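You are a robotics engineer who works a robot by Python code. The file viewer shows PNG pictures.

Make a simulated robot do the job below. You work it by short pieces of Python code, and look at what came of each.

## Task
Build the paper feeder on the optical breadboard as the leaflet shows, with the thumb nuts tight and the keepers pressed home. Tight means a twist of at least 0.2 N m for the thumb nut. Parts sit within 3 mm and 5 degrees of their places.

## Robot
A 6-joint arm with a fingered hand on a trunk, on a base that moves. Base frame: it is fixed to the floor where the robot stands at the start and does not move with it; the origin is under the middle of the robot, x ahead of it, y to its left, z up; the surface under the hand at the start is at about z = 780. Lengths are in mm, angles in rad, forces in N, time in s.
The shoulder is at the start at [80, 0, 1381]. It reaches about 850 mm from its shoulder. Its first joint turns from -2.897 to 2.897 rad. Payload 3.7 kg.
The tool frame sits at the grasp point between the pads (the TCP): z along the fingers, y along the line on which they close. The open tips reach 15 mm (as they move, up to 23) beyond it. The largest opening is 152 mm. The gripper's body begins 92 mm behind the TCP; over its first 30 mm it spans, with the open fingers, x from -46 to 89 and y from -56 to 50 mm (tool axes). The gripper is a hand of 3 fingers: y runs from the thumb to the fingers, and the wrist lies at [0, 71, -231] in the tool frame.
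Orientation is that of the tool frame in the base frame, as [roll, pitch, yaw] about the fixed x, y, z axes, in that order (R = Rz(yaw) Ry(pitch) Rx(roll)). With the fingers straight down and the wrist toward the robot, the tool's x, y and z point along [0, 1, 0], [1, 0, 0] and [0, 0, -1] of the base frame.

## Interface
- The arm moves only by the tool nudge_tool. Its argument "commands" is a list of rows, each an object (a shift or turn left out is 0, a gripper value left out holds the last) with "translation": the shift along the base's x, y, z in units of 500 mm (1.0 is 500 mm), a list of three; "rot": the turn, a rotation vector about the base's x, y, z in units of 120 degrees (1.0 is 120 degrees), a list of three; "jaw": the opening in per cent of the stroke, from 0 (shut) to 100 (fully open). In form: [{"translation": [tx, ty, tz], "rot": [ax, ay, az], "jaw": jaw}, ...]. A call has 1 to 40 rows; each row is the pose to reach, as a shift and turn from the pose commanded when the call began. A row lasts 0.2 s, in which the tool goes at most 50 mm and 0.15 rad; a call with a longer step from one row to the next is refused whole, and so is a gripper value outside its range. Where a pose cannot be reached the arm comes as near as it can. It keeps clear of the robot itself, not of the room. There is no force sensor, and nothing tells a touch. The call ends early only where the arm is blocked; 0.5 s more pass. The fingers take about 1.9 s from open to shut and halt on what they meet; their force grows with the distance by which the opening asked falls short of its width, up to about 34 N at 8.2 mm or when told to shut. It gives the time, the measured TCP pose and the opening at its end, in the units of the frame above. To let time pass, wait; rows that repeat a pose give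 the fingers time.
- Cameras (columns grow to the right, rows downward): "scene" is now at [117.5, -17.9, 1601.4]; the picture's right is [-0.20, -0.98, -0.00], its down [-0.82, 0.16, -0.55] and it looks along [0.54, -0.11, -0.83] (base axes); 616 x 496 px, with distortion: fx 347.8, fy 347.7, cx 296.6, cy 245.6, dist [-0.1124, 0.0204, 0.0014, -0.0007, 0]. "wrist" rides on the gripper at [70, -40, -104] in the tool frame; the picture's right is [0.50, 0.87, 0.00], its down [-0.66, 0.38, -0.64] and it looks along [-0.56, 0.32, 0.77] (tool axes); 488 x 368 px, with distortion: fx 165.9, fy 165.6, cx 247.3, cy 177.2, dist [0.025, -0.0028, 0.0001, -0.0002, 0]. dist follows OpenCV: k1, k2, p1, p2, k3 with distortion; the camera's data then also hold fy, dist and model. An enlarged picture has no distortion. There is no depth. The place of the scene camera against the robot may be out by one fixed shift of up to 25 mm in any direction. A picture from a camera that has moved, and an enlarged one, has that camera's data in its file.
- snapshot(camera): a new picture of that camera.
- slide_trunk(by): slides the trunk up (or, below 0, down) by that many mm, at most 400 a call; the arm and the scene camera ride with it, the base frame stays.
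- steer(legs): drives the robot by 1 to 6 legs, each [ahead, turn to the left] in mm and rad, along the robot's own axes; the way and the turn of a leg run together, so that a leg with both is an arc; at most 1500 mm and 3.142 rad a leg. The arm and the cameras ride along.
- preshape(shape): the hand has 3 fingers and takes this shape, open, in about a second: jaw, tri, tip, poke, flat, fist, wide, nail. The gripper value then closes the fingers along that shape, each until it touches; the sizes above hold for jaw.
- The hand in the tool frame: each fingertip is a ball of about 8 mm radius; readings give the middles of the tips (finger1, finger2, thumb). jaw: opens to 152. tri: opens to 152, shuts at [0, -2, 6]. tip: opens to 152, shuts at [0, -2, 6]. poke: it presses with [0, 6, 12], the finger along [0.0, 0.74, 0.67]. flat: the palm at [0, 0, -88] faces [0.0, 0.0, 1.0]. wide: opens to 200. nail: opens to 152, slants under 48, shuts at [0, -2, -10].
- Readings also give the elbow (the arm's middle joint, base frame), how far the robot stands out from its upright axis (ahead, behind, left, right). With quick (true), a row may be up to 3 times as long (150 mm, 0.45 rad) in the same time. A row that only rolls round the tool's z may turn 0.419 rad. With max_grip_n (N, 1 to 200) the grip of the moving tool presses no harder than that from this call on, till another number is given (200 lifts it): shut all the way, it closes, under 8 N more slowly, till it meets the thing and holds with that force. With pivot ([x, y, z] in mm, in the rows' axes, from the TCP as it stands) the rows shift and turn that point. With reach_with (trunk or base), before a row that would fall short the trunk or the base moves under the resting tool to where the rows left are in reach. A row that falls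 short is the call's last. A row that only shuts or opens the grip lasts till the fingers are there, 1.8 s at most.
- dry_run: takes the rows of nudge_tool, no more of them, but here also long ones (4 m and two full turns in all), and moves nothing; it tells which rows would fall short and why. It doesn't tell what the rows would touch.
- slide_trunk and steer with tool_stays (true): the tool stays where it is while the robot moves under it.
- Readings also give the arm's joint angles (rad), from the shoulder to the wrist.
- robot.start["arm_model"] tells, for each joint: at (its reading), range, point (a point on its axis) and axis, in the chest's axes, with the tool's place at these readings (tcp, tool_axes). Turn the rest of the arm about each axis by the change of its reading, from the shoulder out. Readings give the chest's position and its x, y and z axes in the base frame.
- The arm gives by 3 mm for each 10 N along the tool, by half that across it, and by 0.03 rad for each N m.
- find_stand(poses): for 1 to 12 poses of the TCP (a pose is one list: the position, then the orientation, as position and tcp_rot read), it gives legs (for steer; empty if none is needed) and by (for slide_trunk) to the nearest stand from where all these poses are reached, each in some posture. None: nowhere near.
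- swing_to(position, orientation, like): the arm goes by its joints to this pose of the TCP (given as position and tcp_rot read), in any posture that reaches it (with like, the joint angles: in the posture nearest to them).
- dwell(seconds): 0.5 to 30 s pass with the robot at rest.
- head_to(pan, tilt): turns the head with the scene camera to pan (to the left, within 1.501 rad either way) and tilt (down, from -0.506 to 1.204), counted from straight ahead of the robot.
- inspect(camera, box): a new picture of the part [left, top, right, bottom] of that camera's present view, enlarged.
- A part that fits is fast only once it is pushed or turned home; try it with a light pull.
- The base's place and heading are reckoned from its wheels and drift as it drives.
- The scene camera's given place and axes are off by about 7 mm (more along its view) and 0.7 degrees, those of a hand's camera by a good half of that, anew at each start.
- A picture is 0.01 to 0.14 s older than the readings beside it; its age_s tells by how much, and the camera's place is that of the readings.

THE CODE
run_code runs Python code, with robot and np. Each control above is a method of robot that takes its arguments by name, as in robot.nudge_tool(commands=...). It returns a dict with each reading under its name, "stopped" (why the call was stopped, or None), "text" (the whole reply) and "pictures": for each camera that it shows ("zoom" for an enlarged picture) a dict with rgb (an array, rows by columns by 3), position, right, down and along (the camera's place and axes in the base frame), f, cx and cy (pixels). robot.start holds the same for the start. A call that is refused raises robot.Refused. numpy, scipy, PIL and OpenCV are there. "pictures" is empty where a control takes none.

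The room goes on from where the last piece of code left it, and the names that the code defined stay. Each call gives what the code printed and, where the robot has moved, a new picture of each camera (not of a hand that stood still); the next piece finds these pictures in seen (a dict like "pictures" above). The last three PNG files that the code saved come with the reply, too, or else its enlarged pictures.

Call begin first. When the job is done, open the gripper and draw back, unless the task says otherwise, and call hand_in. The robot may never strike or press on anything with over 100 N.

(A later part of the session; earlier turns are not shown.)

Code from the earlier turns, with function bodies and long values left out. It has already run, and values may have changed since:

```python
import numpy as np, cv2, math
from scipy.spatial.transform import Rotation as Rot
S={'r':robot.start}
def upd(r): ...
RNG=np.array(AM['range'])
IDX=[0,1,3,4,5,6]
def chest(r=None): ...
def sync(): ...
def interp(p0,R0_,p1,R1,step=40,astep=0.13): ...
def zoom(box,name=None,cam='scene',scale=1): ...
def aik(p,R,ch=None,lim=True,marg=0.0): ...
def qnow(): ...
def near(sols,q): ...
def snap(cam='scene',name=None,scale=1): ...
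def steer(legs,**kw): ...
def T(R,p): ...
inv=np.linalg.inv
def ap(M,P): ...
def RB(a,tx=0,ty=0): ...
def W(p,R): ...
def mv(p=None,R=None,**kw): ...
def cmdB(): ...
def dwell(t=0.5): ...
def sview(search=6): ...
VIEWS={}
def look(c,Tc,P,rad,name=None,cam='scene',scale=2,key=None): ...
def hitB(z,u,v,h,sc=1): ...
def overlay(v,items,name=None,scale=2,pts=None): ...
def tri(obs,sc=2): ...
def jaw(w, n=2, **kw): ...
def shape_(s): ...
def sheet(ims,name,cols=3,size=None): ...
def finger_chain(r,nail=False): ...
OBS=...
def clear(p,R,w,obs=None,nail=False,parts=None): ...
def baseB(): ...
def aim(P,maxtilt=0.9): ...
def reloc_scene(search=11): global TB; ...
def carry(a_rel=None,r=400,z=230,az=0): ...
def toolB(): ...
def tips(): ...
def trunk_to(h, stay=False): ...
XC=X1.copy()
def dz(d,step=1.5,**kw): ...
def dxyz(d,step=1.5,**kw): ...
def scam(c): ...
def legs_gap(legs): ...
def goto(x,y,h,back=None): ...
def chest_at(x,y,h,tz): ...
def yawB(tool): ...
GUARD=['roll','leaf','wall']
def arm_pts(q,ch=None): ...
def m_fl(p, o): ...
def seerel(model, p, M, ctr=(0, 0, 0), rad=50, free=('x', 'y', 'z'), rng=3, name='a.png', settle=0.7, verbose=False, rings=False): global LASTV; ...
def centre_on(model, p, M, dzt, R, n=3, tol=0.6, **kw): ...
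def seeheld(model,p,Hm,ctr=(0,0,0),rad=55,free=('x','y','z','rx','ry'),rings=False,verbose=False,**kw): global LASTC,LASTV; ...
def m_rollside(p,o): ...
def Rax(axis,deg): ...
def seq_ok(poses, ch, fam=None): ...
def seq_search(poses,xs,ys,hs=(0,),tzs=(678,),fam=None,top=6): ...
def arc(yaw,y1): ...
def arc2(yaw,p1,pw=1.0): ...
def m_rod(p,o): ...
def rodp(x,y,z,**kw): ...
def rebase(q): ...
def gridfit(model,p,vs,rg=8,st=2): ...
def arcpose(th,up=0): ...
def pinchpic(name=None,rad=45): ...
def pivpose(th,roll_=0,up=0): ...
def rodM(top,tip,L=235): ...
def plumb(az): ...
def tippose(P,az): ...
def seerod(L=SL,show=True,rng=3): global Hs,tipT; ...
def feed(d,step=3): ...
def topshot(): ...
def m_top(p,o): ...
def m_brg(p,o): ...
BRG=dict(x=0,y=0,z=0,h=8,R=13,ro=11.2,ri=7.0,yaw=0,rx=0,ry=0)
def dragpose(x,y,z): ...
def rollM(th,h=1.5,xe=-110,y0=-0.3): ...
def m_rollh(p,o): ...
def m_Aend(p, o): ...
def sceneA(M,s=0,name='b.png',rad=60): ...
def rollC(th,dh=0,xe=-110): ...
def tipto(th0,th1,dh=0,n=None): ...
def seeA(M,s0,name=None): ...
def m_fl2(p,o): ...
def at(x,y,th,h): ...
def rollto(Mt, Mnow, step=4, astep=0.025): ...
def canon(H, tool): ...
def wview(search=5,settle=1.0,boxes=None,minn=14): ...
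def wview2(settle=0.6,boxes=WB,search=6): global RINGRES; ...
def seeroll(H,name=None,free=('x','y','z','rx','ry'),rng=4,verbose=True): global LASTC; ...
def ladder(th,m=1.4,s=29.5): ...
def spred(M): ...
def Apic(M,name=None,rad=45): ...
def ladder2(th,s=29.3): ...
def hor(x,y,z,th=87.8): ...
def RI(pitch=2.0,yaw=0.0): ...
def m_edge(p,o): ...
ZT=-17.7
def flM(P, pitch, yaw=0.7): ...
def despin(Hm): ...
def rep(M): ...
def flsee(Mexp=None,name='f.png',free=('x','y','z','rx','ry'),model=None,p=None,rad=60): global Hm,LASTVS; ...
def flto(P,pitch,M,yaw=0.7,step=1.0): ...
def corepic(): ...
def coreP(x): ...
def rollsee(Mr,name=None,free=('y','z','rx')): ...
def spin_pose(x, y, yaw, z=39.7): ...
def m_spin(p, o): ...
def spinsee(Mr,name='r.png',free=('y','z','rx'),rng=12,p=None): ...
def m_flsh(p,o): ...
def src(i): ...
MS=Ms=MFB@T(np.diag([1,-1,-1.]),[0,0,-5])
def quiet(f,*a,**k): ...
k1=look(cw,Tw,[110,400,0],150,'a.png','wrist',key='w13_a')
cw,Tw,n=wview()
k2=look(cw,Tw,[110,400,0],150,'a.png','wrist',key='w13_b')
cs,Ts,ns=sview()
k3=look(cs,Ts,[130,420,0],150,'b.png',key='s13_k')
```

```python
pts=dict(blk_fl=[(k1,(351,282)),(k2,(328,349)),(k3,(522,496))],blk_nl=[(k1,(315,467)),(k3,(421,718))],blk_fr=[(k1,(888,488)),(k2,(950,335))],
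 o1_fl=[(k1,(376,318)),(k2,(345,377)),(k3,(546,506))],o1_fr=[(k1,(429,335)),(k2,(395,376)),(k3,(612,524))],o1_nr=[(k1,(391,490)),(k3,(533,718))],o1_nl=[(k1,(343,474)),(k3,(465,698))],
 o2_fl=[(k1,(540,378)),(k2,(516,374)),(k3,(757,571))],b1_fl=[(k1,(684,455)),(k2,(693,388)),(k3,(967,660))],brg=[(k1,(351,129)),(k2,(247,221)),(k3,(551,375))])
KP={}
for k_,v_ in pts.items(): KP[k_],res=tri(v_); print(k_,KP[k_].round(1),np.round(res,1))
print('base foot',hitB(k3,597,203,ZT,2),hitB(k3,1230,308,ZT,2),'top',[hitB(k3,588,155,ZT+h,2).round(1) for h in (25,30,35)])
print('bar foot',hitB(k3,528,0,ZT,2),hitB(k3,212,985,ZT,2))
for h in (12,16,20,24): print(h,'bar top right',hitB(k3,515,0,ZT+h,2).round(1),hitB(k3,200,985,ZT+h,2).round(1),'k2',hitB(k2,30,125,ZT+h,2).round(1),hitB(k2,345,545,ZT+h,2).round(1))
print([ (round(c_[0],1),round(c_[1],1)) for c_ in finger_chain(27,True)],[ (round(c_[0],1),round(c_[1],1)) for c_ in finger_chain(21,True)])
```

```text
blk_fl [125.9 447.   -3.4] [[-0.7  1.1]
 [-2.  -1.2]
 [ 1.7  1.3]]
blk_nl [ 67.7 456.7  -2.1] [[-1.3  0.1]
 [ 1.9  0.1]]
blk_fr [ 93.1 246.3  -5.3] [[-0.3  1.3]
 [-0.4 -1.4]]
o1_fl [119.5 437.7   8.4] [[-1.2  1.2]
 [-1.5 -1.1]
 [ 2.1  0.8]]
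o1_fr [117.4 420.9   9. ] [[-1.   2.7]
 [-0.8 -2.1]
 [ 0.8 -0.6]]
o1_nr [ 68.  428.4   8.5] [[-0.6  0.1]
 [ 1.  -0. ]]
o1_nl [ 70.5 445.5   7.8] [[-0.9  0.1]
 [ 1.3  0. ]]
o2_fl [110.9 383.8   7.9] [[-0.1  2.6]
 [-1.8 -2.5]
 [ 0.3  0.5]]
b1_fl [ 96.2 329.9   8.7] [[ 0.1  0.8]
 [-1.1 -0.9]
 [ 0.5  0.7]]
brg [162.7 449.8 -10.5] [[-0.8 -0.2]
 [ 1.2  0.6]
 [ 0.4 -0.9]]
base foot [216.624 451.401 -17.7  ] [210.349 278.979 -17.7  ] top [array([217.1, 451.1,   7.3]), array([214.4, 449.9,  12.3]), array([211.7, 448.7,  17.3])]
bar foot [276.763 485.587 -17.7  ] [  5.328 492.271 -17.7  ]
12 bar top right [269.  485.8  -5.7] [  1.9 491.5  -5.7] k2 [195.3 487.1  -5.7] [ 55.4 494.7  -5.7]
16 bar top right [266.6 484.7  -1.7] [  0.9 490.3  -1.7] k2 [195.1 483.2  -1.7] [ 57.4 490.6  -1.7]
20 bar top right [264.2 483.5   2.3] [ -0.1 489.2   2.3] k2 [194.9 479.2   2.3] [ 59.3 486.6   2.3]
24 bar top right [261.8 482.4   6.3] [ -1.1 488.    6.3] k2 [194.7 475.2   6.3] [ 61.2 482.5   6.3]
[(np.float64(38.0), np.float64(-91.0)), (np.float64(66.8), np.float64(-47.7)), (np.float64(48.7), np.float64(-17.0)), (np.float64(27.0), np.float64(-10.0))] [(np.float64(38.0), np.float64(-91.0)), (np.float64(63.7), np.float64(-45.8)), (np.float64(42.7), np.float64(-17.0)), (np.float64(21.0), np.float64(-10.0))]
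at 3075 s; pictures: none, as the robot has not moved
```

```python
def obox(cx,cy,yaw,lx,ly,z0,z1): return ('b',T(Rax([0,0,1],yaw),[cx,cy,0]),(-lx/2,-ly/2,z0),(lx/2,ly/2,z1))
OBS['xbar']=obox(150,488.0+15,-1.4,330,30,-18,-2)
OBS['wbase']=obox(216.5+55-6.3,451-175-2,-2.1,110,350,-18,10)
cb=(KP['blk_fl']+KP['blk_fr'])/2+(KP['blk_nl']-KP['blk_fl'])/2
OBS['kblock']=obox(cb[0],cb[1],-9.3,60,204,-18,-3)
co=(KP['o1_fl']+KP['o1_fr']+KP['o1_nl']+KP['o1_nr'])/4; OBS['ko1']=obox(co[0],co[1],-9.3,50,18,-3,9)
ob={k:OBS[k] for k in ('xbar','wbase','kblock','ko1','wall')}
for a in (-160,-155,-150,-145,-140,-40,-35,-30,-25,-20):
    print(a,clear([162.7,449.8,-19.4],RB(a),36,ob,nail=True), round(seq_ok([([162.7,449.8,100],RB(a)),([162.7,449.8,-20],RB(a))],chest(),-1)[0],2))
```

```text
-160 {'xbar': (-1.9, 1), 'wbase': (7.8, 2), 'kblock': (16.7, 1), 'ko1': (28.5, 1), 'wall': (106.8, 4)} -1
-155 {'xbar': (1.2, 1), 'wbase': (12.2, 2), 'kblock': (14.2, 1), 'ko1': (26.0, 1), 'wall': (102.5, 4)} -1
-150 {'xbar': (2.7, 2), 'wbase': (16.5, 2), 'kblock': (11.6, 1), 'ko1': (23.1, 1), 'wall': (98.7, 4)} -1
-145 {'xbar': (-0.6, 2), 'wbase': (20.7, 2), 'kblock': (8.8, 1), 'ko1': (20.1, 1), 'wall': (95.4, 4)} 0.04
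-140 {'xbar': (-3.3, 2), 'wbase': (24.6, 2), 'kblock': (5.9, 1), 'ko1': (16.9, 1), 'wall': (92.7, 4)} 0.14
-40 {'xbar': (-1.9, 2), 'wbase': (7.8, 0), 'kblock': (16.7, 2), 'ko1': (28.5, 2), 'wall': (84.9, 3)} -1
-35 {'xbar': (1.2, 2), 'wbase': (12.2, 0), 'kblock': (14.2, 2), 'ko1': (26.0, 2), 'wall': (81.1, 3)} -1
-30 {'xbar': (2.7, 0), 'wbase': (16.5, 0), 'kblock': (11.6, 2), 'ko1': (23.1, 2), 'wall': (77.8, 3)} -1
-25 {'xbar': (-0.6, 0), 'wbase': (20.7, 0), 'kblock': (8.8, 2), 'ko1': (20.1, 2), 'wall': (75.0, 3)} -1
-20 {'xbar': (-3.3, 0), 'wbase': (24.6, 0), 'kblock': (5.9, 2), 'ko1': (16.9, 2), 'wall': (72.6, 3)} -1
at 3075 s; pictures: none, as the robot has not moved
```

```python
o=seq_search([([162.7,449.8,90],RB(-151)),([162.7,449.8,-20],RB(-151))],(-330,-380,-430),(245,275,300),hs=(0,20,35),tzs=(560,620,678),fam=-1,top=12)
print('same stand'); o=seq_search([([162.7,449.8,90],RB(-151)),([162.7,449.8,-20],RB(-151))],(-327,),(245,),hs=(0,15,30,45),tzs=(560,620,678),fam=-1,top=6)
print(RNG)
```

```text
(np.float64(0.29), -380, 300, 35, 620, array([ 0.45,  0.37,  0.  ,  1.35,  0.25, -1.07,  2.76]), array([ 0.45,  0.47,  0.  ,  0.75,  0.4 , -0.59,  2.54]))
(np.float64(0.274), -430, 300, 35, 560, array([ 0.46,  0.55,  0.  ,  1.28,  0.25, -1.17,  2.77]), array([ 0.46,  0.6 ,  0.  ,  0.77,  0.34, -0.73,  2.6 ]))
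(np.float64(0.241), -330, 300, 20, 678, array([ 0.11,  0.21,  0.  ,  1.38,  0.21, -0.92,  2.81]), array([ 0.11,  0.38,  0.  ,  0.65,  0.46, -0.39,  2.51]))
(np.float64(0.239), -330, 300, 35, 620, array([ 0.42,  0.22,  0.  ,  1.58,  0.22, -1.14,  2.8 ]), array([ 0.42,  0.27,  0.  ,  1.09,  0.31, -0.71,  2.65]))
(np.float64(0.229), -380, 300, 20, 620, array([ 0.14,  0.35,  0.  ,  1.38,  0.21, -1.07,  2.81]), array([ 0.14,  0.44,  0.  ,  0.8 ,  0.34, -0.6 ,  2.63]))
(np.float64(0.224), -380, 300, 35, 560, array([ 0.45,  0.4 ,  0.  ,  1.54,  0.23, -1.28,  2.81]), array([ 0.45,  0.39,  0.  ,  1.14,  0.28, -0.88,  2.69]))
(np.float64(0.223), -380, 275, 35, 620, array([ 0.39,  0.39,  0.  ,  1.32,  0.21, -1.05,  2.82]), array([ 0.39,  0.5 ,  0.  ,  0.7 ,  0.35, -0.55,  2.62]))
(np.float64(0.222), -430, 300, 20, 560, array([ 0.16,  0.53,  0.  ,  1.32,  0.22, -1.18,  2.81]), array([ 0.16,  0.57,  0.  ,  0.83,  0.3 , -0.74,  2.67]))
(np.float64(0.22), -430, 275, 35, 560, array([ 0.41,  0.57,  0.  ,  1.25,  0.21, -1.15,  2.82]), array([ 0.41,  0.62,  0.  ,  0.72,  0.31, -0.69,  2.66]))
(np.float64(0.206), -330, 300, 35, 678, array([ 0.42,  0.22,  0.  ,  1.36,  0.26, -0.92,  2.74]), array([ 0.42,  0.41,  0.  ,  0.59,  0.56, -0.39,  2.37]))
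(np.float64(0.183), -330, 300, 35, 560, array([ 0.42,  0.26,  0.  ,  1.76,  0.21, -1.35,  2.85]), array([ 0.42,  0.22,  0.  ,  1.39,  0.25, -0.95,  2.75]))
(np.float64(0.174), -330, 300, 20, 620, array([ 0.11,  0.21,  0.  ,  1.6 ,  0.19, -1.13,  2.86]), array([ 0.11,  0.25,  0.  ,  1.12,  0.26, -0.7 ,  2.74]))
same stand
(np.float64(0.116), -327, 245, 45, 620, array([ 0.49,  0.27,  0.  ,  1.51,  0.15, -1.1 ,  2.91]), array([ 0.49,  0.33,  0.  ,  1.  ,  0.22, -0.65,  2.8 ]))
(np.float64(0.097), -327, 245, 30, 678, array([ 0.18,  0.26,  0.  ,  1.31,  0.13, -0.88,  2.94]), array([ 0.18,  0.49,  0.  ,  0.45,  0.39, -0.27,  2.64]))
(np.float64(0.077), -327, 245, 45, 560, array([ 0.49,  0.3 ,  0.  ,  1.69,  0.14, -1.31,  2.94]), array([ 0.49,  0.27,  0.  ,  1.31,  0.17, -0.91,  2.88]))
(np.float64(0.052), -327, 245, 30, 620, array([ 0.18,  0.25,  0.  ,  1.54,  0.11, -1.1 ,  2.97]), array([ 0.18,  0.3 ,  0.  ,  1.04,  0.17, -0.65,  2.89]))
(np.float64(0.023), -327, 245, 30, 560, array([ 0.18,  0.28,  0.  ,  1.72,  0.1 , -1.31,  2.99]), array([ 0.18,  0.25,  0.  ,  1.35,  0.13, -0.91,  2.94]))
[[-2.862  2.862]
 [-0.34   2.164]
 [ 0.     0.   ]
 [ 0.035  2.566]
 [-2.862  2.862]
 [-2.007  0.96 ]
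 [-3.002  3.002]]
at 3075 s; pictures: none, as the robot has not moved
```

```python
GUARD[:]=['leaf','wall','roll','FL_up','NL_up']
trunk_to(620)
goto(-372,288,20)
reloc_scene(); print(cmdB()[0],qnow())
print(seq_ok([cmdB(),([150,440,110],RB(-140)),([162.7,449.8,70],RB(-151)),([162.7,449.8,-20],RB(-151))],chest(),-1))
```

```text
legs [[0.0, -0.78], [-60.75, 0.0], [0.0, 1.14]] gap 109
reloc scene 98 0.013 [1.635 4.931 0.826 0.001 0.    0.009]
base [-367.784  287.888   19.815]
[ 37.421 428.626 214.559] [ 0.194  0.185  0.     2.155  0.639 -1.888  2.417]
(np.float64(0.16360262437899387), array([ 0.195,  0.182,  0.   ,  2.151,  0.635, -1.882,  2.412]), array([ 0.096,  0.399,  0.   ,  0.884,  0.284, -0.621,  2.71 ]))
at 3087 s; pictures: scene, wrist, loc.png
```

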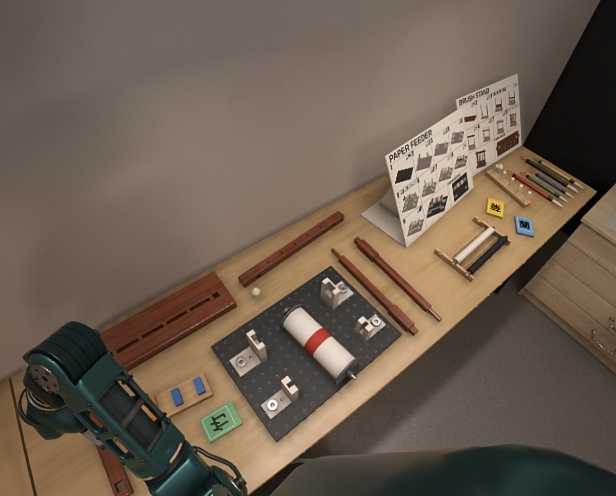

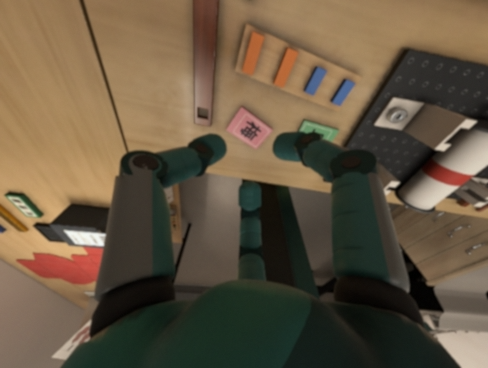

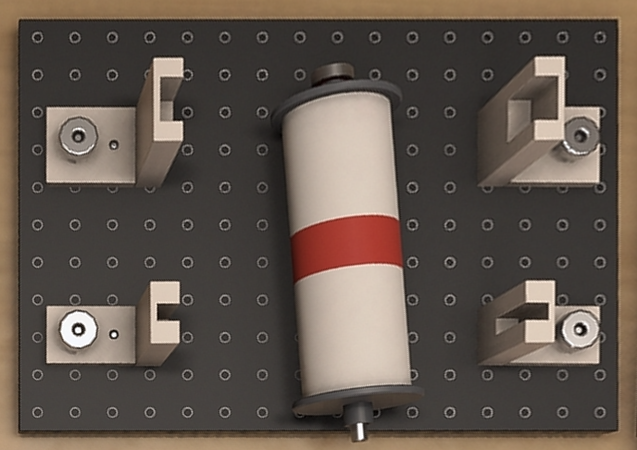

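```python
mv([150,440,110],RB(-140),step=25)
mv([162.7,449.8,60],RB(-151),step=20)
shape_('nail'); jaw(37,n=3); print(tips())
mv([162.7,449.8,18],RB(-151),step=12)
Mb=T(np.eye(3),[162.7,449.8,-18.5])
Mb,tool,n=seerel(m_brg,BRG,Mb,ctr=(0,0,6),rad=65,free=('x','y','z'),rng=6,verbose=True); print(Mb[:3,3],tool[:3,3],cmdB()[0])
```

```text
w 37.2 r [27.  26.7 26.1] z [-10.4 -10.5  -9.9]
fit n [77] med 0.25 x=-0.81(0.19) y=-2.26(0.11) z=-0.24(0.37)
[161.886 447.536 -18.737] [161.427 447.27   19.159] [162.7 449.8  18. ]
at 3096 s; pictures: scene, wrist, a.png
```

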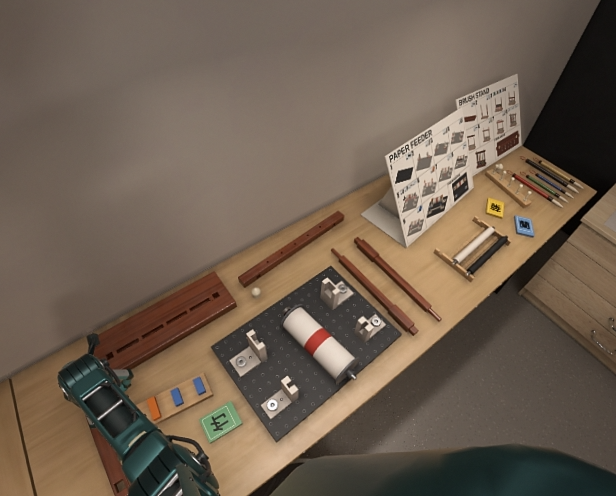

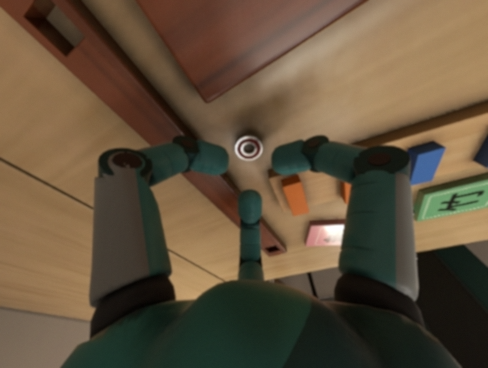

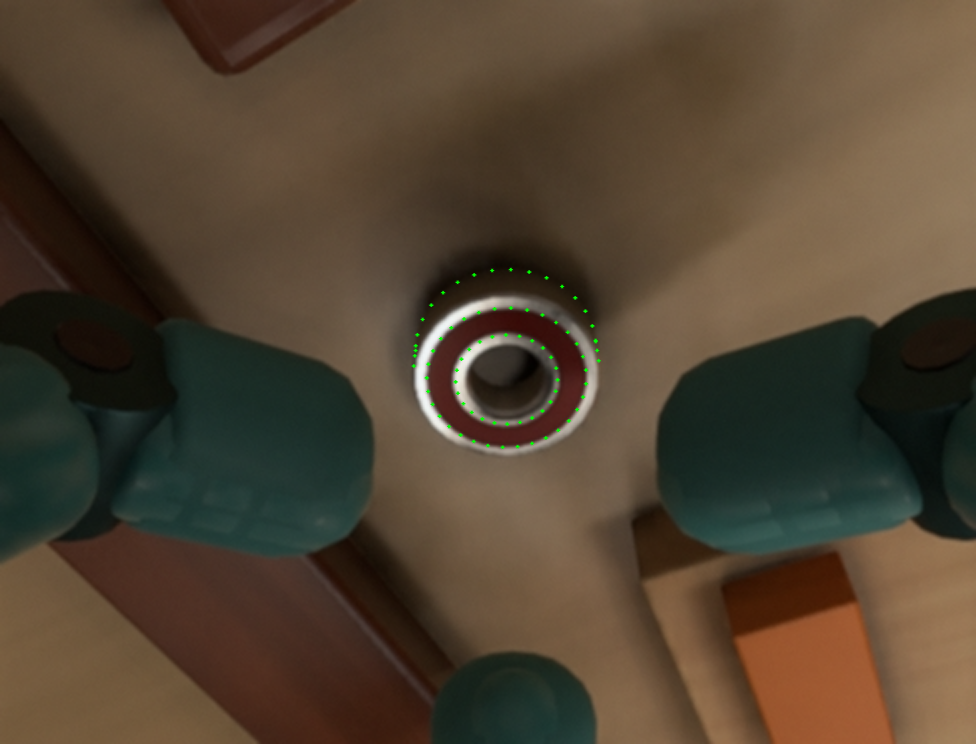

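```python
Mb,tool=centre_on(m_brg,BRG,Mb,14,RB(-151),ctr=(0,0,6),rad=60,free=('x','y','z'),rng=3,name='b.png')
dxyz([0,-0.8,0])
for i in range(12):
    dz(-1.5); dwell(0.5); tool=toolB(); ft=np.array(S['r']['fingertips']); print('cmd',round(cmdB()[0][2],1),'tool',np.round(tool[:3,3],1),tips())
    if tool[2,3]-cmdB()[0][2]>2.6 or ft[:,2].mean()<-11.5: break
Mb,tool,n=seerel(m_brg,BRG,Mb,ctr=(0,0,6),rad=60,free=('x','y','z'),rng=3,verbose=True); print(Mb[:3,3],tool[:3,3],(inv(tool)@Mb)[:3,3])
```

```text
off [  0.69   0.2  -23.59]
 off [-0.58 -0.72  0.63]
 off [0.08 0.13 0.68]
cmd -6.5 tool [161.5 447.6  -6.4] w 37.2 r [27.  26.7 26.1] z [-10.4 -10.5  -9.9]
cmd -8.0 tool [162.4 448.5  -7. ] w 37.2 r [27.  26.7 26.1] z [-10.4 -10.5  -9.9]
cmd -9.5 tool [162.3 448.3  -9.2] w 37.2 r [27.  26.7 26.1] z [-10.4 -10.5  -9.9]
cmd -11.0 tool [163.4 447.2  -9.5] w 37.2 r [27.  26.7 26.1] z [-10.4 -10.5  -9.9]
cmd -12.5 tool [160.9 447.1 -12.2] w 37.2 r [27.  26.7 26.1] z [-10.4 -10.5  -9.9]
cmd -14.0 tool [163.1 448.1 -13.2] w 37.2 r [27.  26.7 26.1] z [-10.4 -10.5  -9.9]
cmd -15.5 tool [162.9 449.1 -15.2] w 37.2 r [27.  26.7 26.1] z [-10.4 -10.5  -9.9]
cmd -17.0 tool [162.3 447.6 -16.9] w 37.2 r [27.  26.7 26.1] z [-10.4 -10.5  -9.9]
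cmd -18.5 tool [161.8 447.9 -18. ] w 37.2 r [27.  26.7 26.1] z [-10.4 -10.5  -9.9]
cmd -20.0 tool [162.2 447.8 -19.3] w 37.1 r [27.  26.7 27.7] z [-10.4 -10.5  -9.8]
cmd -21.5 tool [162.1 447.6 -19.2] w 36.9 r [27.  26.7 27.7] z [-10.4 -10.5  -9.8]
cmd -23.0 tool [162.5 447.8 -19.4] w 37.1 r [27.  26.7 25.9] z [-10.4 -10.5 -10.1]
fit n [74] med 0.19 x=0.05(0.17) y=0.21(0.10) z=1.73(0.24)
[161.929 447.865 -17.331] [162.6   447.546 -19.141] [-0.592  0.427 -1.815]
at 3113 s; pictures: scene, wrist, b.png, a.png
```

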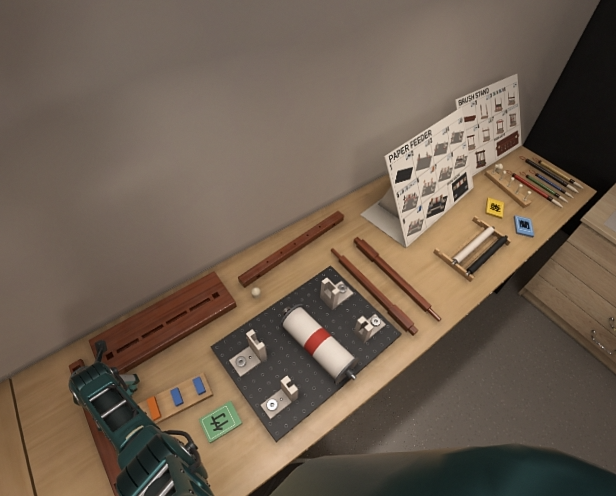

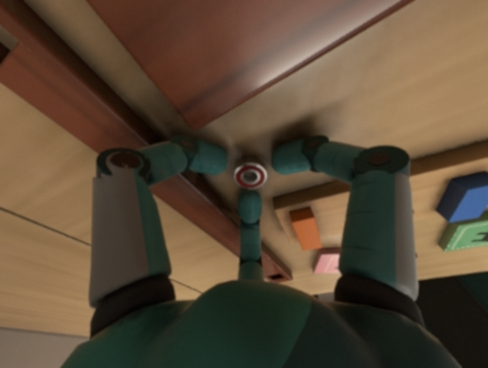

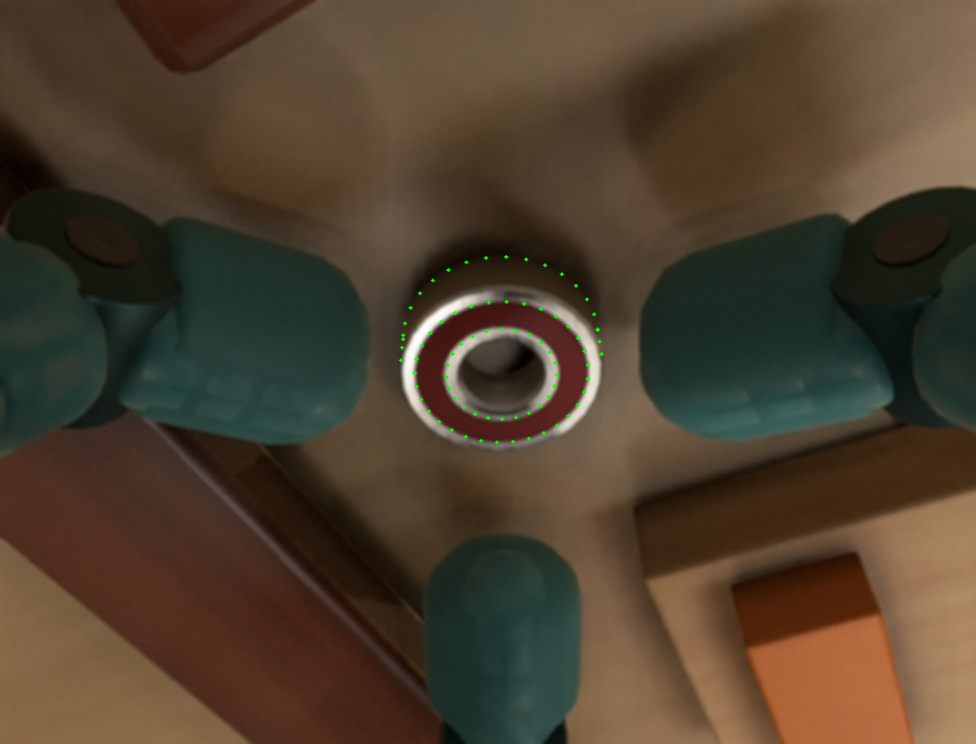

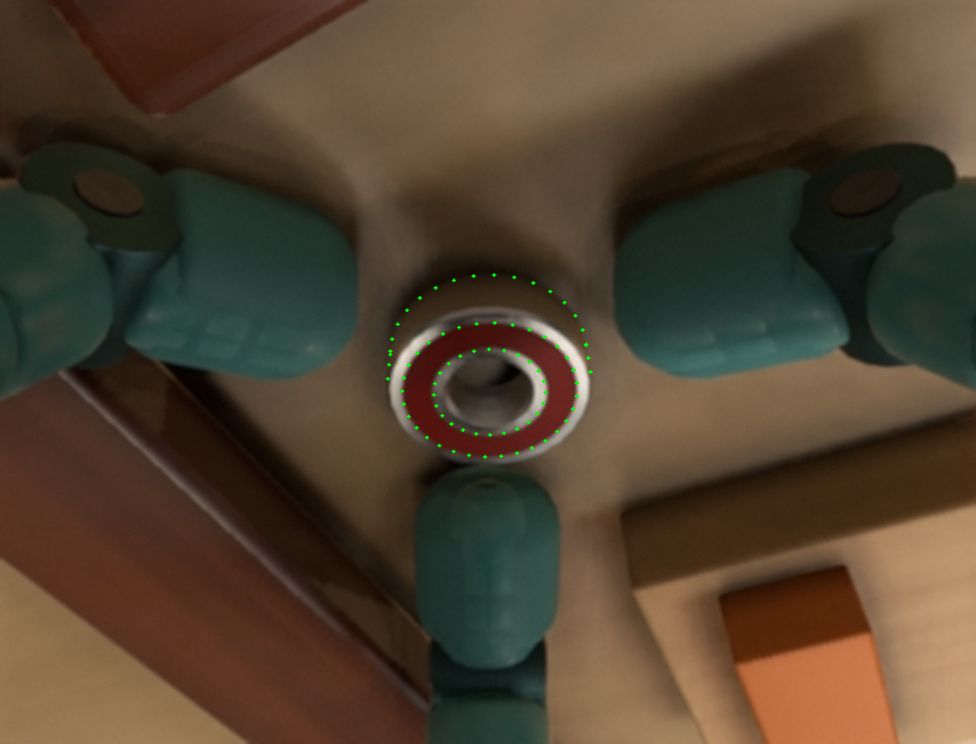

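```python
dz(2.4)
jaw(0,n=2,max_grip_n=5); dwell(0.5); print(tips())
M1,tool,n=seerel(m_brg,BRG,Mb,ctr=(0,0,6),rad=35,free=('x','y','z','rx','ry'),rng=3,verbose=True,name='b.png'); Hb=inv(tool)@M1; print(Hb)
dz(16,step=4)
Hb,tool,n=seeheld(m_brg,BRG,Hb,ctr=(0,0,6),rad=35,verbose=True); print(Hb,tips())
```

```text
w 23.6 r [18.3 18.  20.2] z [-10.4 -11.4 -11. ]
fit n [56] med 0.18 x=0.24(0.17) y=0.51(0.11) z=0.25(0.20) rx=-0.17(0.36) ry=0.09(0.34)
[[ 0.489 -0.872  0.     0.153]
 [-0.872 -0.489 -0.002 -0.901]
 [ 0.002  0.001 -1.    -2.663]
 [ 0.     0.     0.     1.   ]]
fit n [54] med 0.24 x=0.08(0.19) y=-0.09(0.11) z=-0.14(0.23) rx=-1.16(0.35) ry=0.88(0.35)
held shift x 0.08 y -0.09 z -0.14 rx -1.16 ry 0.88 n 0
[[ 0.489 -0.872 -0.01   0.275]
 [-0.872 -0.489 -0.026 -0.925]
 [ 0.018  0.021 -1.    -2.52 ]
 [ 0.     0.     0.     1.   ]] w 22.5 r [18.3 18.8 20.4] z [-10.4  -9.9  -9.8]
at 3118 s; pictures: scene, wrist, b.png, a.png
```

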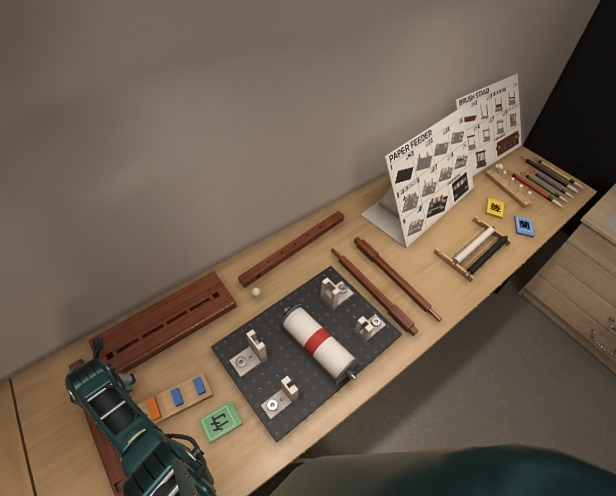

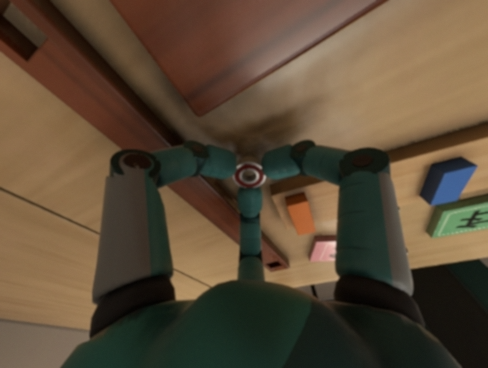

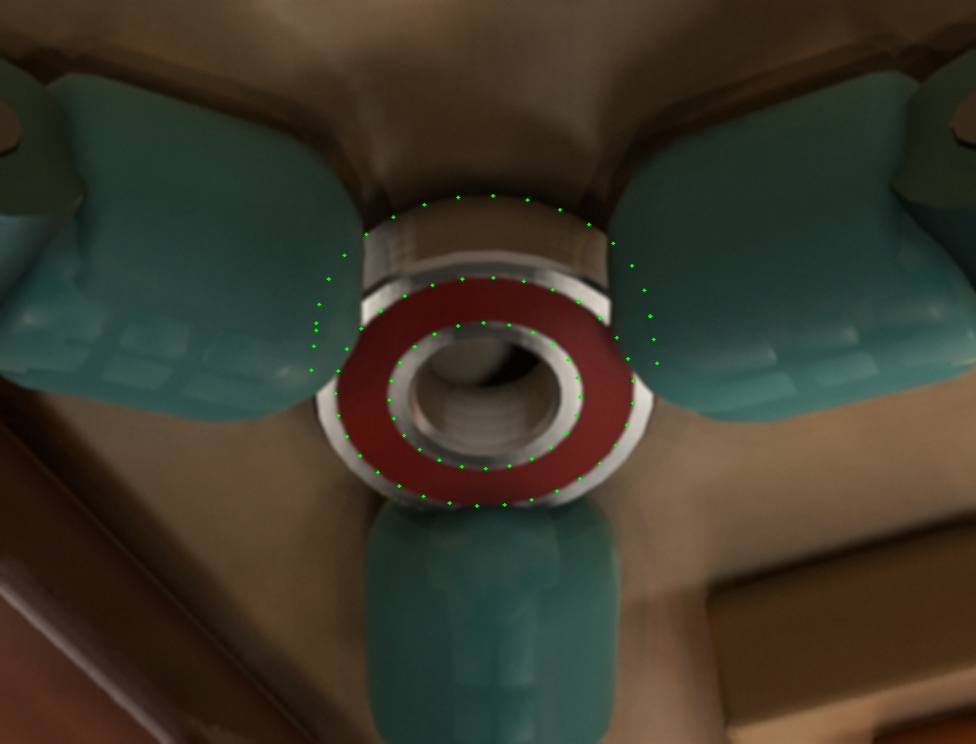

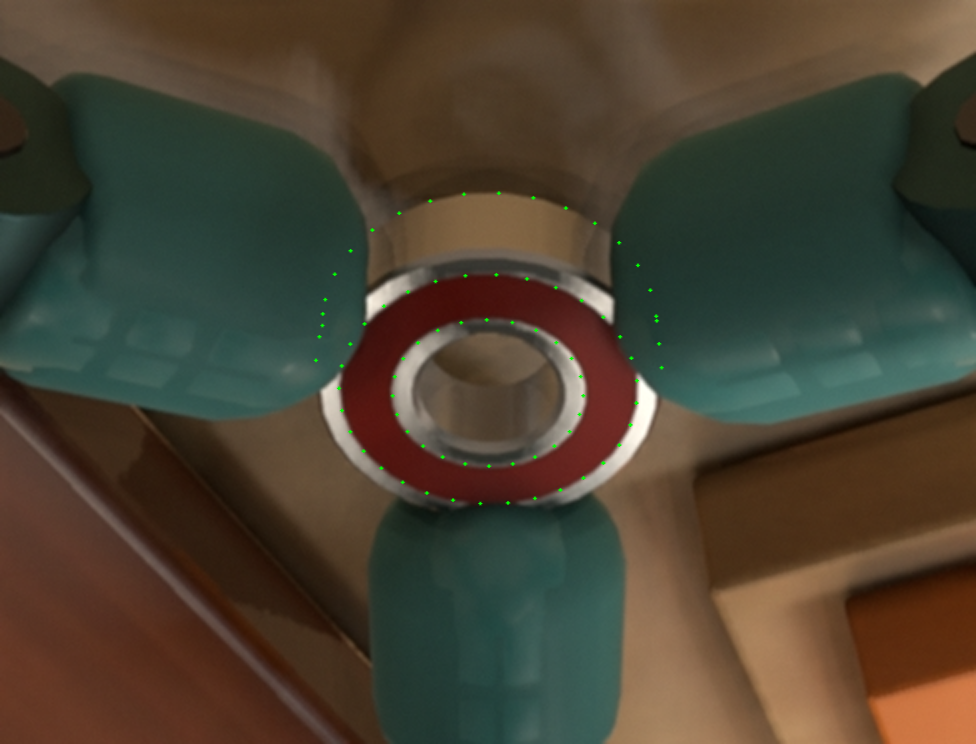

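```python
Hb=despin(Hb)
dz(60,step=8)
mv([130,420,110],RB(-125),step=15,astep=0.06)
for P,yw in (([130,420,170],20),([150,420,190],20),([170,420,200],15)):
    print(P,yw,seq_ok([cmdB(),(P,RI(0,yw))],chest(),-1)[0])
Hb,tool,n=seeheld(m_brg,BRG,Hb,ctr=(0,0,6),rad=35,name=None); print(Hb[:3,3],Hb[:3,2],tips())
```

```text
[130, 420, 170] 20 0.11878912293274163
[150, 420, 190] 20 0.16014332993483132
[170, 420, 200] 15 0.1909772848304207
held shift x -0.36 y -0.27 z -0.53 rx 0.86 ry 0.93 n 0
[-0.084 -0.637 -1.999] [ 0.006 -0.011 -1.   ] w 22.8 r [18.3 18.8 20.4] z [-10.4  -9.9  -9.8]
at 3123 s; pictures: scene, wrist, 5703_zoom.png
```

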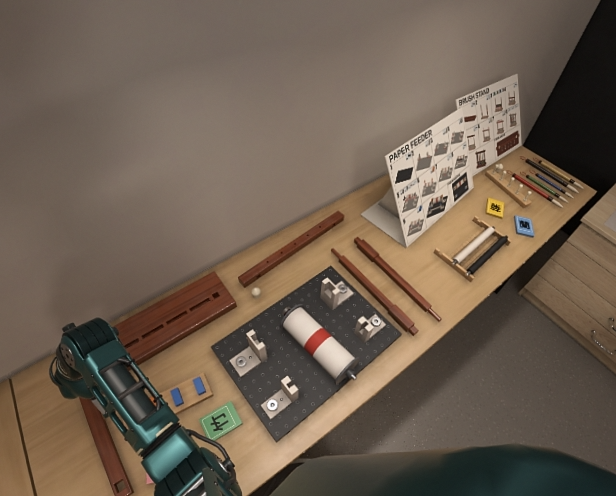

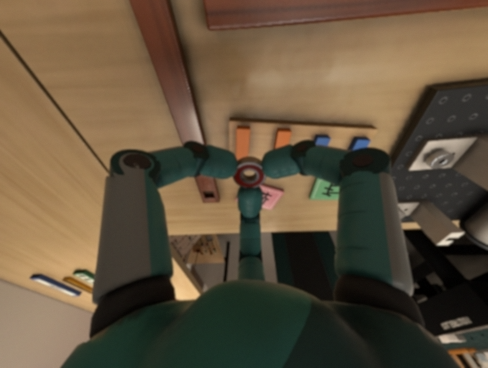

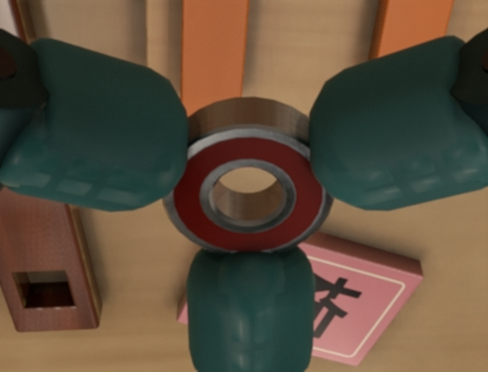

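```python
BOXB=[215,145,285,200]
ims=[]
for i in range(3):
    dwell(2.5); Hb,tool,n=seeheld(m_brg,BRG,despin(Hb),ctr=(0,0,6),rad=35,name=None); print(Hb[:3,3],Hb[:3,2],tips()); ims.append(zoom(BOXB,None,'wrist')['rgb'])
sheet(ims,'a.png')
```

```text
held shift x 0.00 y 0.01 z -0.03 rx 0.12 ry 0.21 n 0
[-0.081 -0.648 -1.967] [ 0.01  -0.009 -1.   ] w 22.7 r [18.3 18.8 20.4] z [-10.4  -9.9  -9.8]
held shift x -0.04 y -0.17 z -0.18 rx -0.64 ry 0.41 n 0
[-0.123 -0.476 -1.794] [ 0.017 -0.02  -1.   ] w 22.2 r [18.8 18.8 20.4] z [-9.8 -9.9 -9.8]
held shift x -0.11 y 0.02 z -0.04 rx -0.34 ry -0.24 n 0
[-0.23  -0.499 -1.756] [ 0.013 -0.026 -1.   ] w 22.1 r [18.2 18.8 20.4] z [-9.6 -9.9 -9.8]
at 3132 s; pictures: scene, wrist, a.png
```

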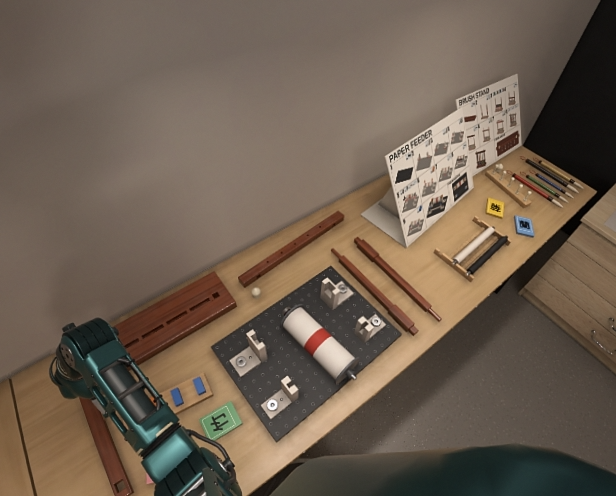

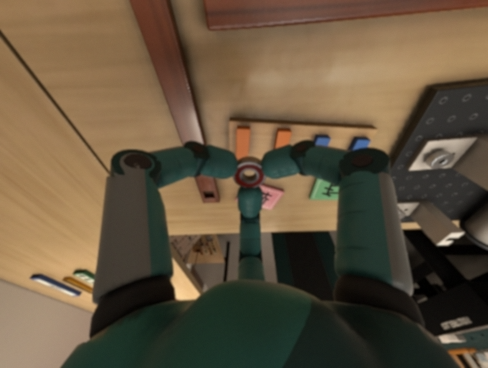

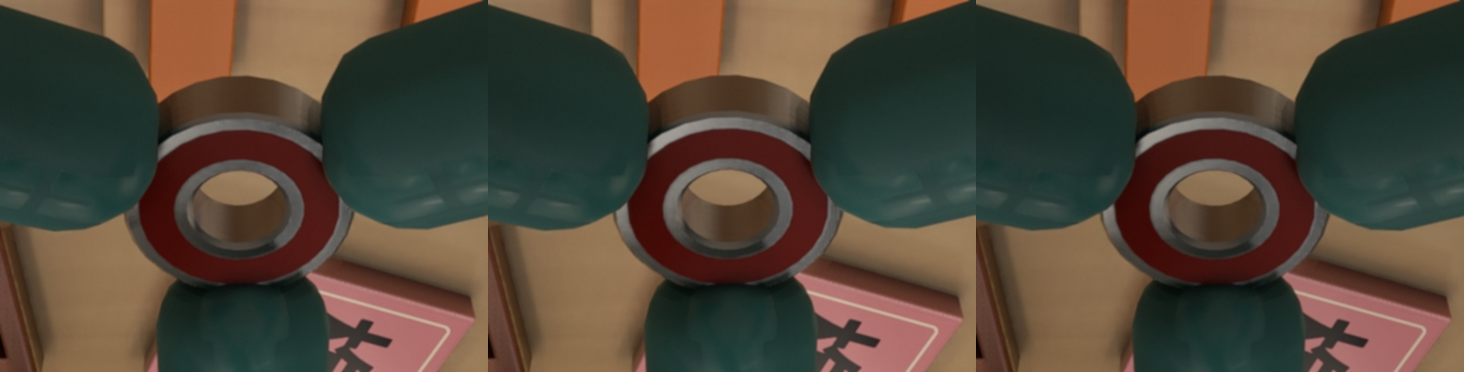

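```python
GUARD[:]=['leaf','wall','roll','FL_up','NL_up','table','wbase']
mv([150,420,190],RI(0,20),step=15,astep=0.06)
ims=[]
for i in range(3):
    dwell(3); Hb,tool,n=seeheld(m_brg,BRG,despin(Hb),ctr=(0,0,6),rad=35,name=None); print(Hb[:3,3],Hb[:3,2],tips()); ims.append(zoom(BOXB,None,'wrist')['rgb'])
sheet(ims,'a.png')
```

```text
held shift x 0.00 y 0.18 z -0.20 rx 0.25 ry 1.18 n 0
[-0.231 -0.678 -1.547] [ 0.033 -0.021 -0.999] w 22.0 r [18.2 18.8 20.4] z [-9.6 -9.9 -9.8]
held shift x -0.04 y 0.05 z -0.06 rx 0.39 ry 0.70 n 0
[-0.275 -0.727 -1.488] [ 0.046 -0.014 -0.999] w 21.9 r [18.2 18.8 20.4] z [-9.6 -9.9 -9.8]
held shift x -0.01 y 0.02 z 0.07 rx -0.33 ry -0.52 n 0
[-0.286 -0.746 -1.556] [ 0.037 -0.02  -0.999] w 22.4 r [18.2 18.8 20.4] z [-9.6 -9.9 -9.8]
at 3151 s; pictures: scene, wrist, a.png
```

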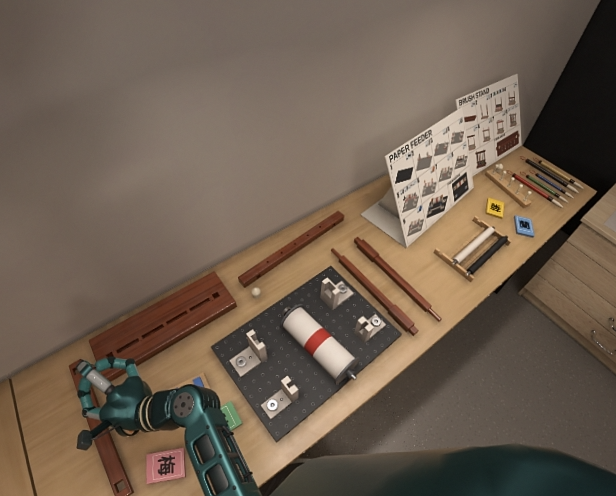

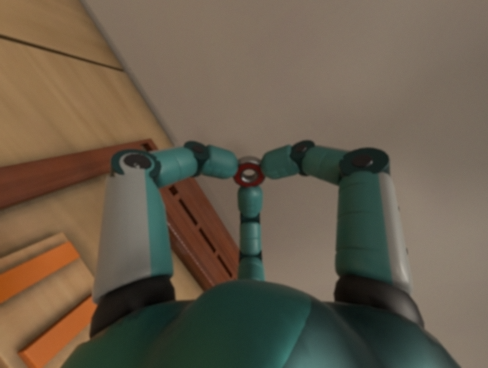

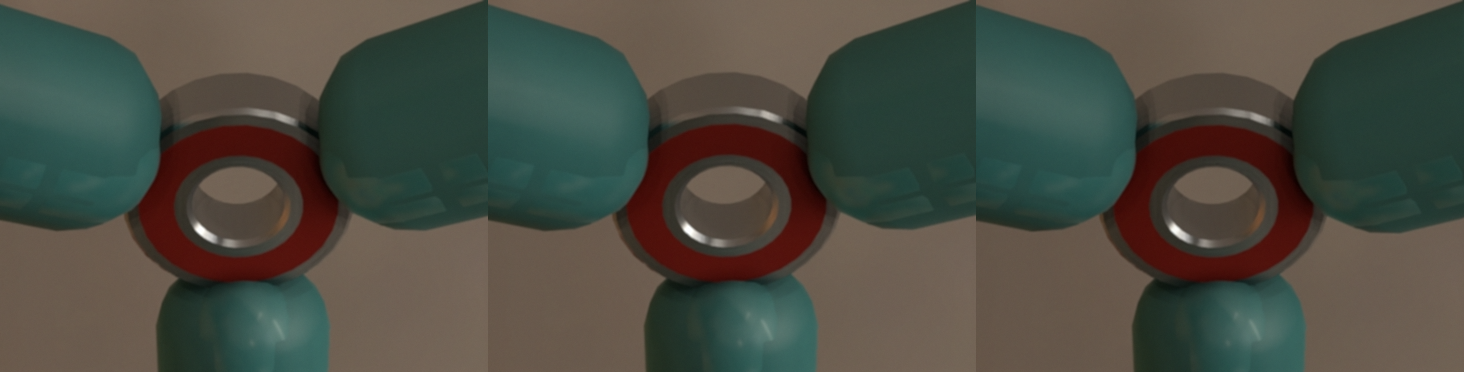

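```python
def chkb():
    global Hb
    Hb,tool,n=seeheld(m_brg,BRG,despin(Hb),ctr=(0,0,6),rad=35,name=None,settle=0.5); Hb=despin(Hb); print(Hb[:3,3],Hb[:3,2],tips(),cmdB()[0])
print(seq_ok([cmdB(),([190,400,260],RI(10,20))],chest(),-1)[0])
mv([190,400,260],RI(10,20),step=25)
legs=[[-230,0]]; print(legs_gap(legs)[0]); steer(legs); dwell(0.5); sync(); chkb()
print(baseB())
mv([100,330,260],RI(10,18),step=30)
goto(-800,150,0,back=True); chkb()
```

```text
-1
224.95012115853118
held shift x -0.14 y -0.11 z -0.30 rx -0.48 ry 1.05 n 0
[-0.435 -0.628 -1.266] [ 0.055 -0.029 -0.998] w 22.1 r [18.2 18.8 20.4] z [-9.6 -9.9 -9.8] [-24.382 322.783 260.659]
[-581.053  209.361   19.932]
legs [[0.0, -0.08], [-226.96, 0.0], [0.0, -0.27]] gap 425
held shift x -0.67 y 0.01 z -2.27 rx -4.28 ry 8.83 n 0
[-1.232 -0.578  0.966] [ 0.207 -0.102 -0.973] w 21.9 r [18.2 18.8 19.1] z [ -9.6  -9.9 -10. ] [-115.521   23.318  260.259]
at 3163 s; pictures: scene, wrist, 5743_zoom.png, 5749_zoom.png
```

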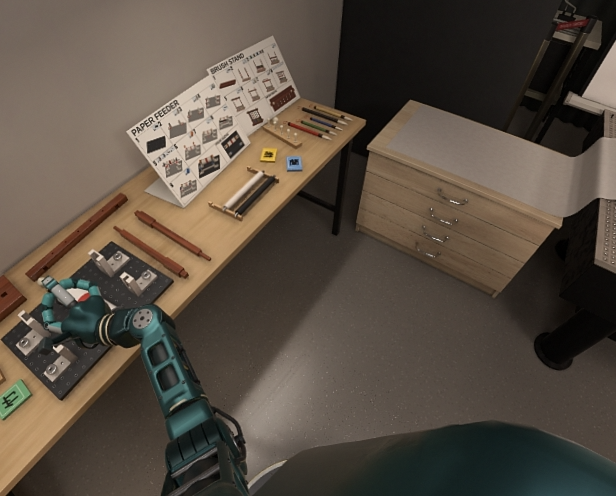

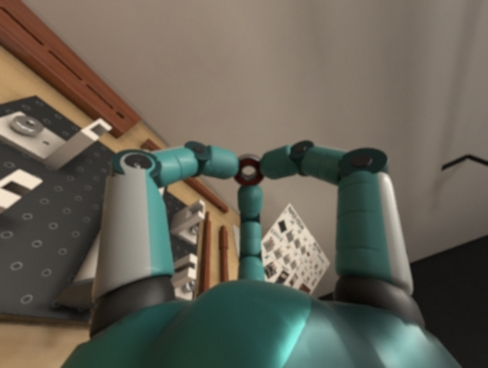

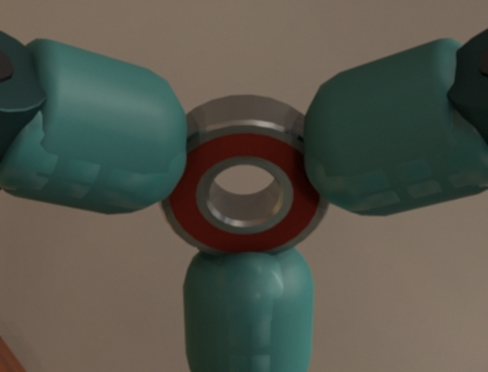

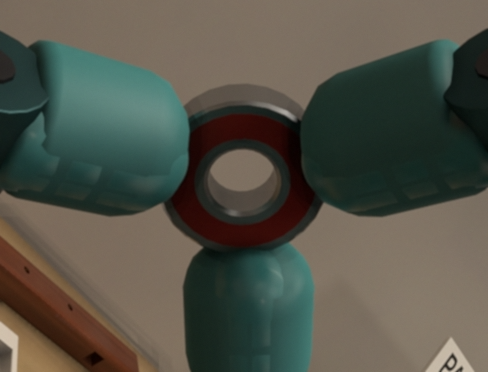

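```python
b=baseB(); print(b,qnow())
vv=VIEWS['w13_b']; 
print('green',hitB(vv,840,565,ZT+8,2).round(),hitB(vv,858,672,ZT+8,2).round(),'pink',hitB(vv,722,730,ZT+8,2).round(),hitB(vv,733,643,ZT+8,2).round(),hitB(vv,570,705,ZT+8,2).round())
res=[]
for P in ([-125,300],[-130,260],[-115,330]):
  for a in (-100,-115,-130,-145):
    for tz in (400,440):
        dzt=620-tz
        for z1 in (215,235):
            for pt in (-50,-70,-90):
                R1=Rot.from_rotvec(Rot.from_matrix(RB(a)@cmdB()[1].T).as_rotvec()*(10-pt)/100).as_matrix()@cmdB()[1]
                p1=np.r_[P,z1+(dzt-180)]
                m1=seq_ok([cmdB(),(p1,R1)],chest(),-1)[0]
                if m1<0.03: continue
                m2=seq_ok([(p1-[0,0,dzt],R1),(np.r_[P,-5],RB(a)),(np.r_[P,-20],RB(a))],chest_at(b[0],b[1],b[2],tz),-1)[0]
                if m2>0.03: res.append((round(min(m1,m2),2),P,a,tz,z1,pt))
res.sort(key=lambda t:-t[0]); print(len(res)); print(res[:12]); print([r_ for r_ in res if r_[5]==-90][:6])
```

```text
[-795.329  151.208   -0.759] [ 0.442  0.337  0.     1.169  1.396 -1.009 -0.48 ]
green [  9. 308. -10.] [-50. 316. -10.] pink [-75. 391. -10.] [-23. 366. -10.] [-46. 455. -10.]
0
[]
[]
at 3163 s; pictures: none, as the robot has not moved
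```

```python
def seq_from(q,poses,ch):
    ps=[]; m=9
    for (a,A),(b_,B) in zip(poses[:-1],poses[1:]): ps+=interp(np.array(a,float),A,np.array(b_,float),B,40,0.15)
    for p,R in ps:
        s=near([x for x in aik(*W(p,R),ch) if x[3]>0.23],q)
        if s is None or np.abs(s-q).max()>0.6: return -1,q
        q=s; m=min(m,np.min(np.minimum(q-RNG[:,0],RNG[:,1]-q)[IDX]),(q[3]-0.3)*0.7,abs(q[5])-0.1)
    return m,q
res=[]; q0=qnow()
for P in ([-122,295],):
  for a in (-90,-110,-130,-150):
    for tz in (400,440,470):
        dzt=620-tz
        for zl in (45,70):
            for fr in (0.4,0.7,1.0):
                R1=Rot.from_rotvec(Rot.from_matrix(RB(a)@cmdB()[1].T).as_rotvec()*fr).as_matrix()@cmdB()[1]
                p1=np.r_[P,zl+dzt]
                m1,q1=seq_from(q0,[cmdB(),(p1,R1)],chest())
                if m1<0.03: continue
                m2,q2=seq_from(q1,[(p1-[0,0,dzt],R1),(np.r_[P,-5],RB(a)),(np.r_[P,-20],RB(a))],chest_at(b[0],b[1],b[2],tz))
                if m2>0.03: res.append((round(float(min(m1,m2)),2),P,a,tz,zl,fr))
res.sort(key=lambda t:-t[0]); print(len(res)); 
for r_ in res[:10]: print(r_)
print([r_ for r_ in res if r_[5]==1][:6])
```

```text
36
(0.32, [-122, 295], -130, 400, 45, 0.4)
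(0.32, [-122, 295], -130, 400, 45, 0.7)
(0.32, [-122, 295], -130, 400, 45, 1.0)
(0.32, [-122, 295], -130, 400, 70, 0.4)
(0.32, [-122, 295], -130, 400, 70, 0.7)
(0.32, [-122, 295], -130, 400, 70, 1.0)
(0.25, [-122, 295], -150, 440, 45, 0.4)
(0.25, [-122, 295], -150, 440, 45, 0.7)
(0.25, [-122, 295], -150, 440, 70, 0.4)
(0.25, [-122, 295], -150, 440, 70, 0.7)
[(0.32, [-122, 295], -130, 400, 45, 1.0), (0.32, [-122, 295], -130, 400, 70, 1.0), (0.2, [-122, 295], -150, 440, 45, 1.0), (0.18, [-122, 295], -150, 440, 70, 1.0), (0.17, [-122, 295], -150, 400, 45, 1.0), (0.16, [-122, 295], -130, 440, 45, 1.0)]
at 3163 s; pictures: none, as the robot has not moved
```

```python
R1=Rot.from_rotvec(Rot.from_matrix(RB(-130)@cmdB()[1].T).as_rotvec()*0.35).as_matrix()@cmdB()[1]
mv([-118,295,285],R1,step=45,astep=0.13,gmin=None,chk=False)
r=upd(robot.slide_trunk(by=-220.)); sync(); print(r['stopped'],cmdB()[0],S['r'].get('time'))
mv([-122,295,0],RB(-130),step=12,astep=0.12,gmin=None)
chkb(); overlay(LASTV,[(m_brg,dict(BRG,M=LASTC[1]@inv(XC)@Hb))],'a.png')
```

```text
None [-118.056  297.326   64.259] None
held shift x 0.38 y 0.98 z -0.52 rx 1.88 ry -1.19 n 0
[-0.97  -1.492  1.649] [ 0.187 -0.07  -0.98 ] w 21.0 r [17.3 17.6 18.5] z [-10.6 -10.7 -10.8] [-122.  295.    0.]
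at 3172 s; pictures: scene, wrist, a.png
```

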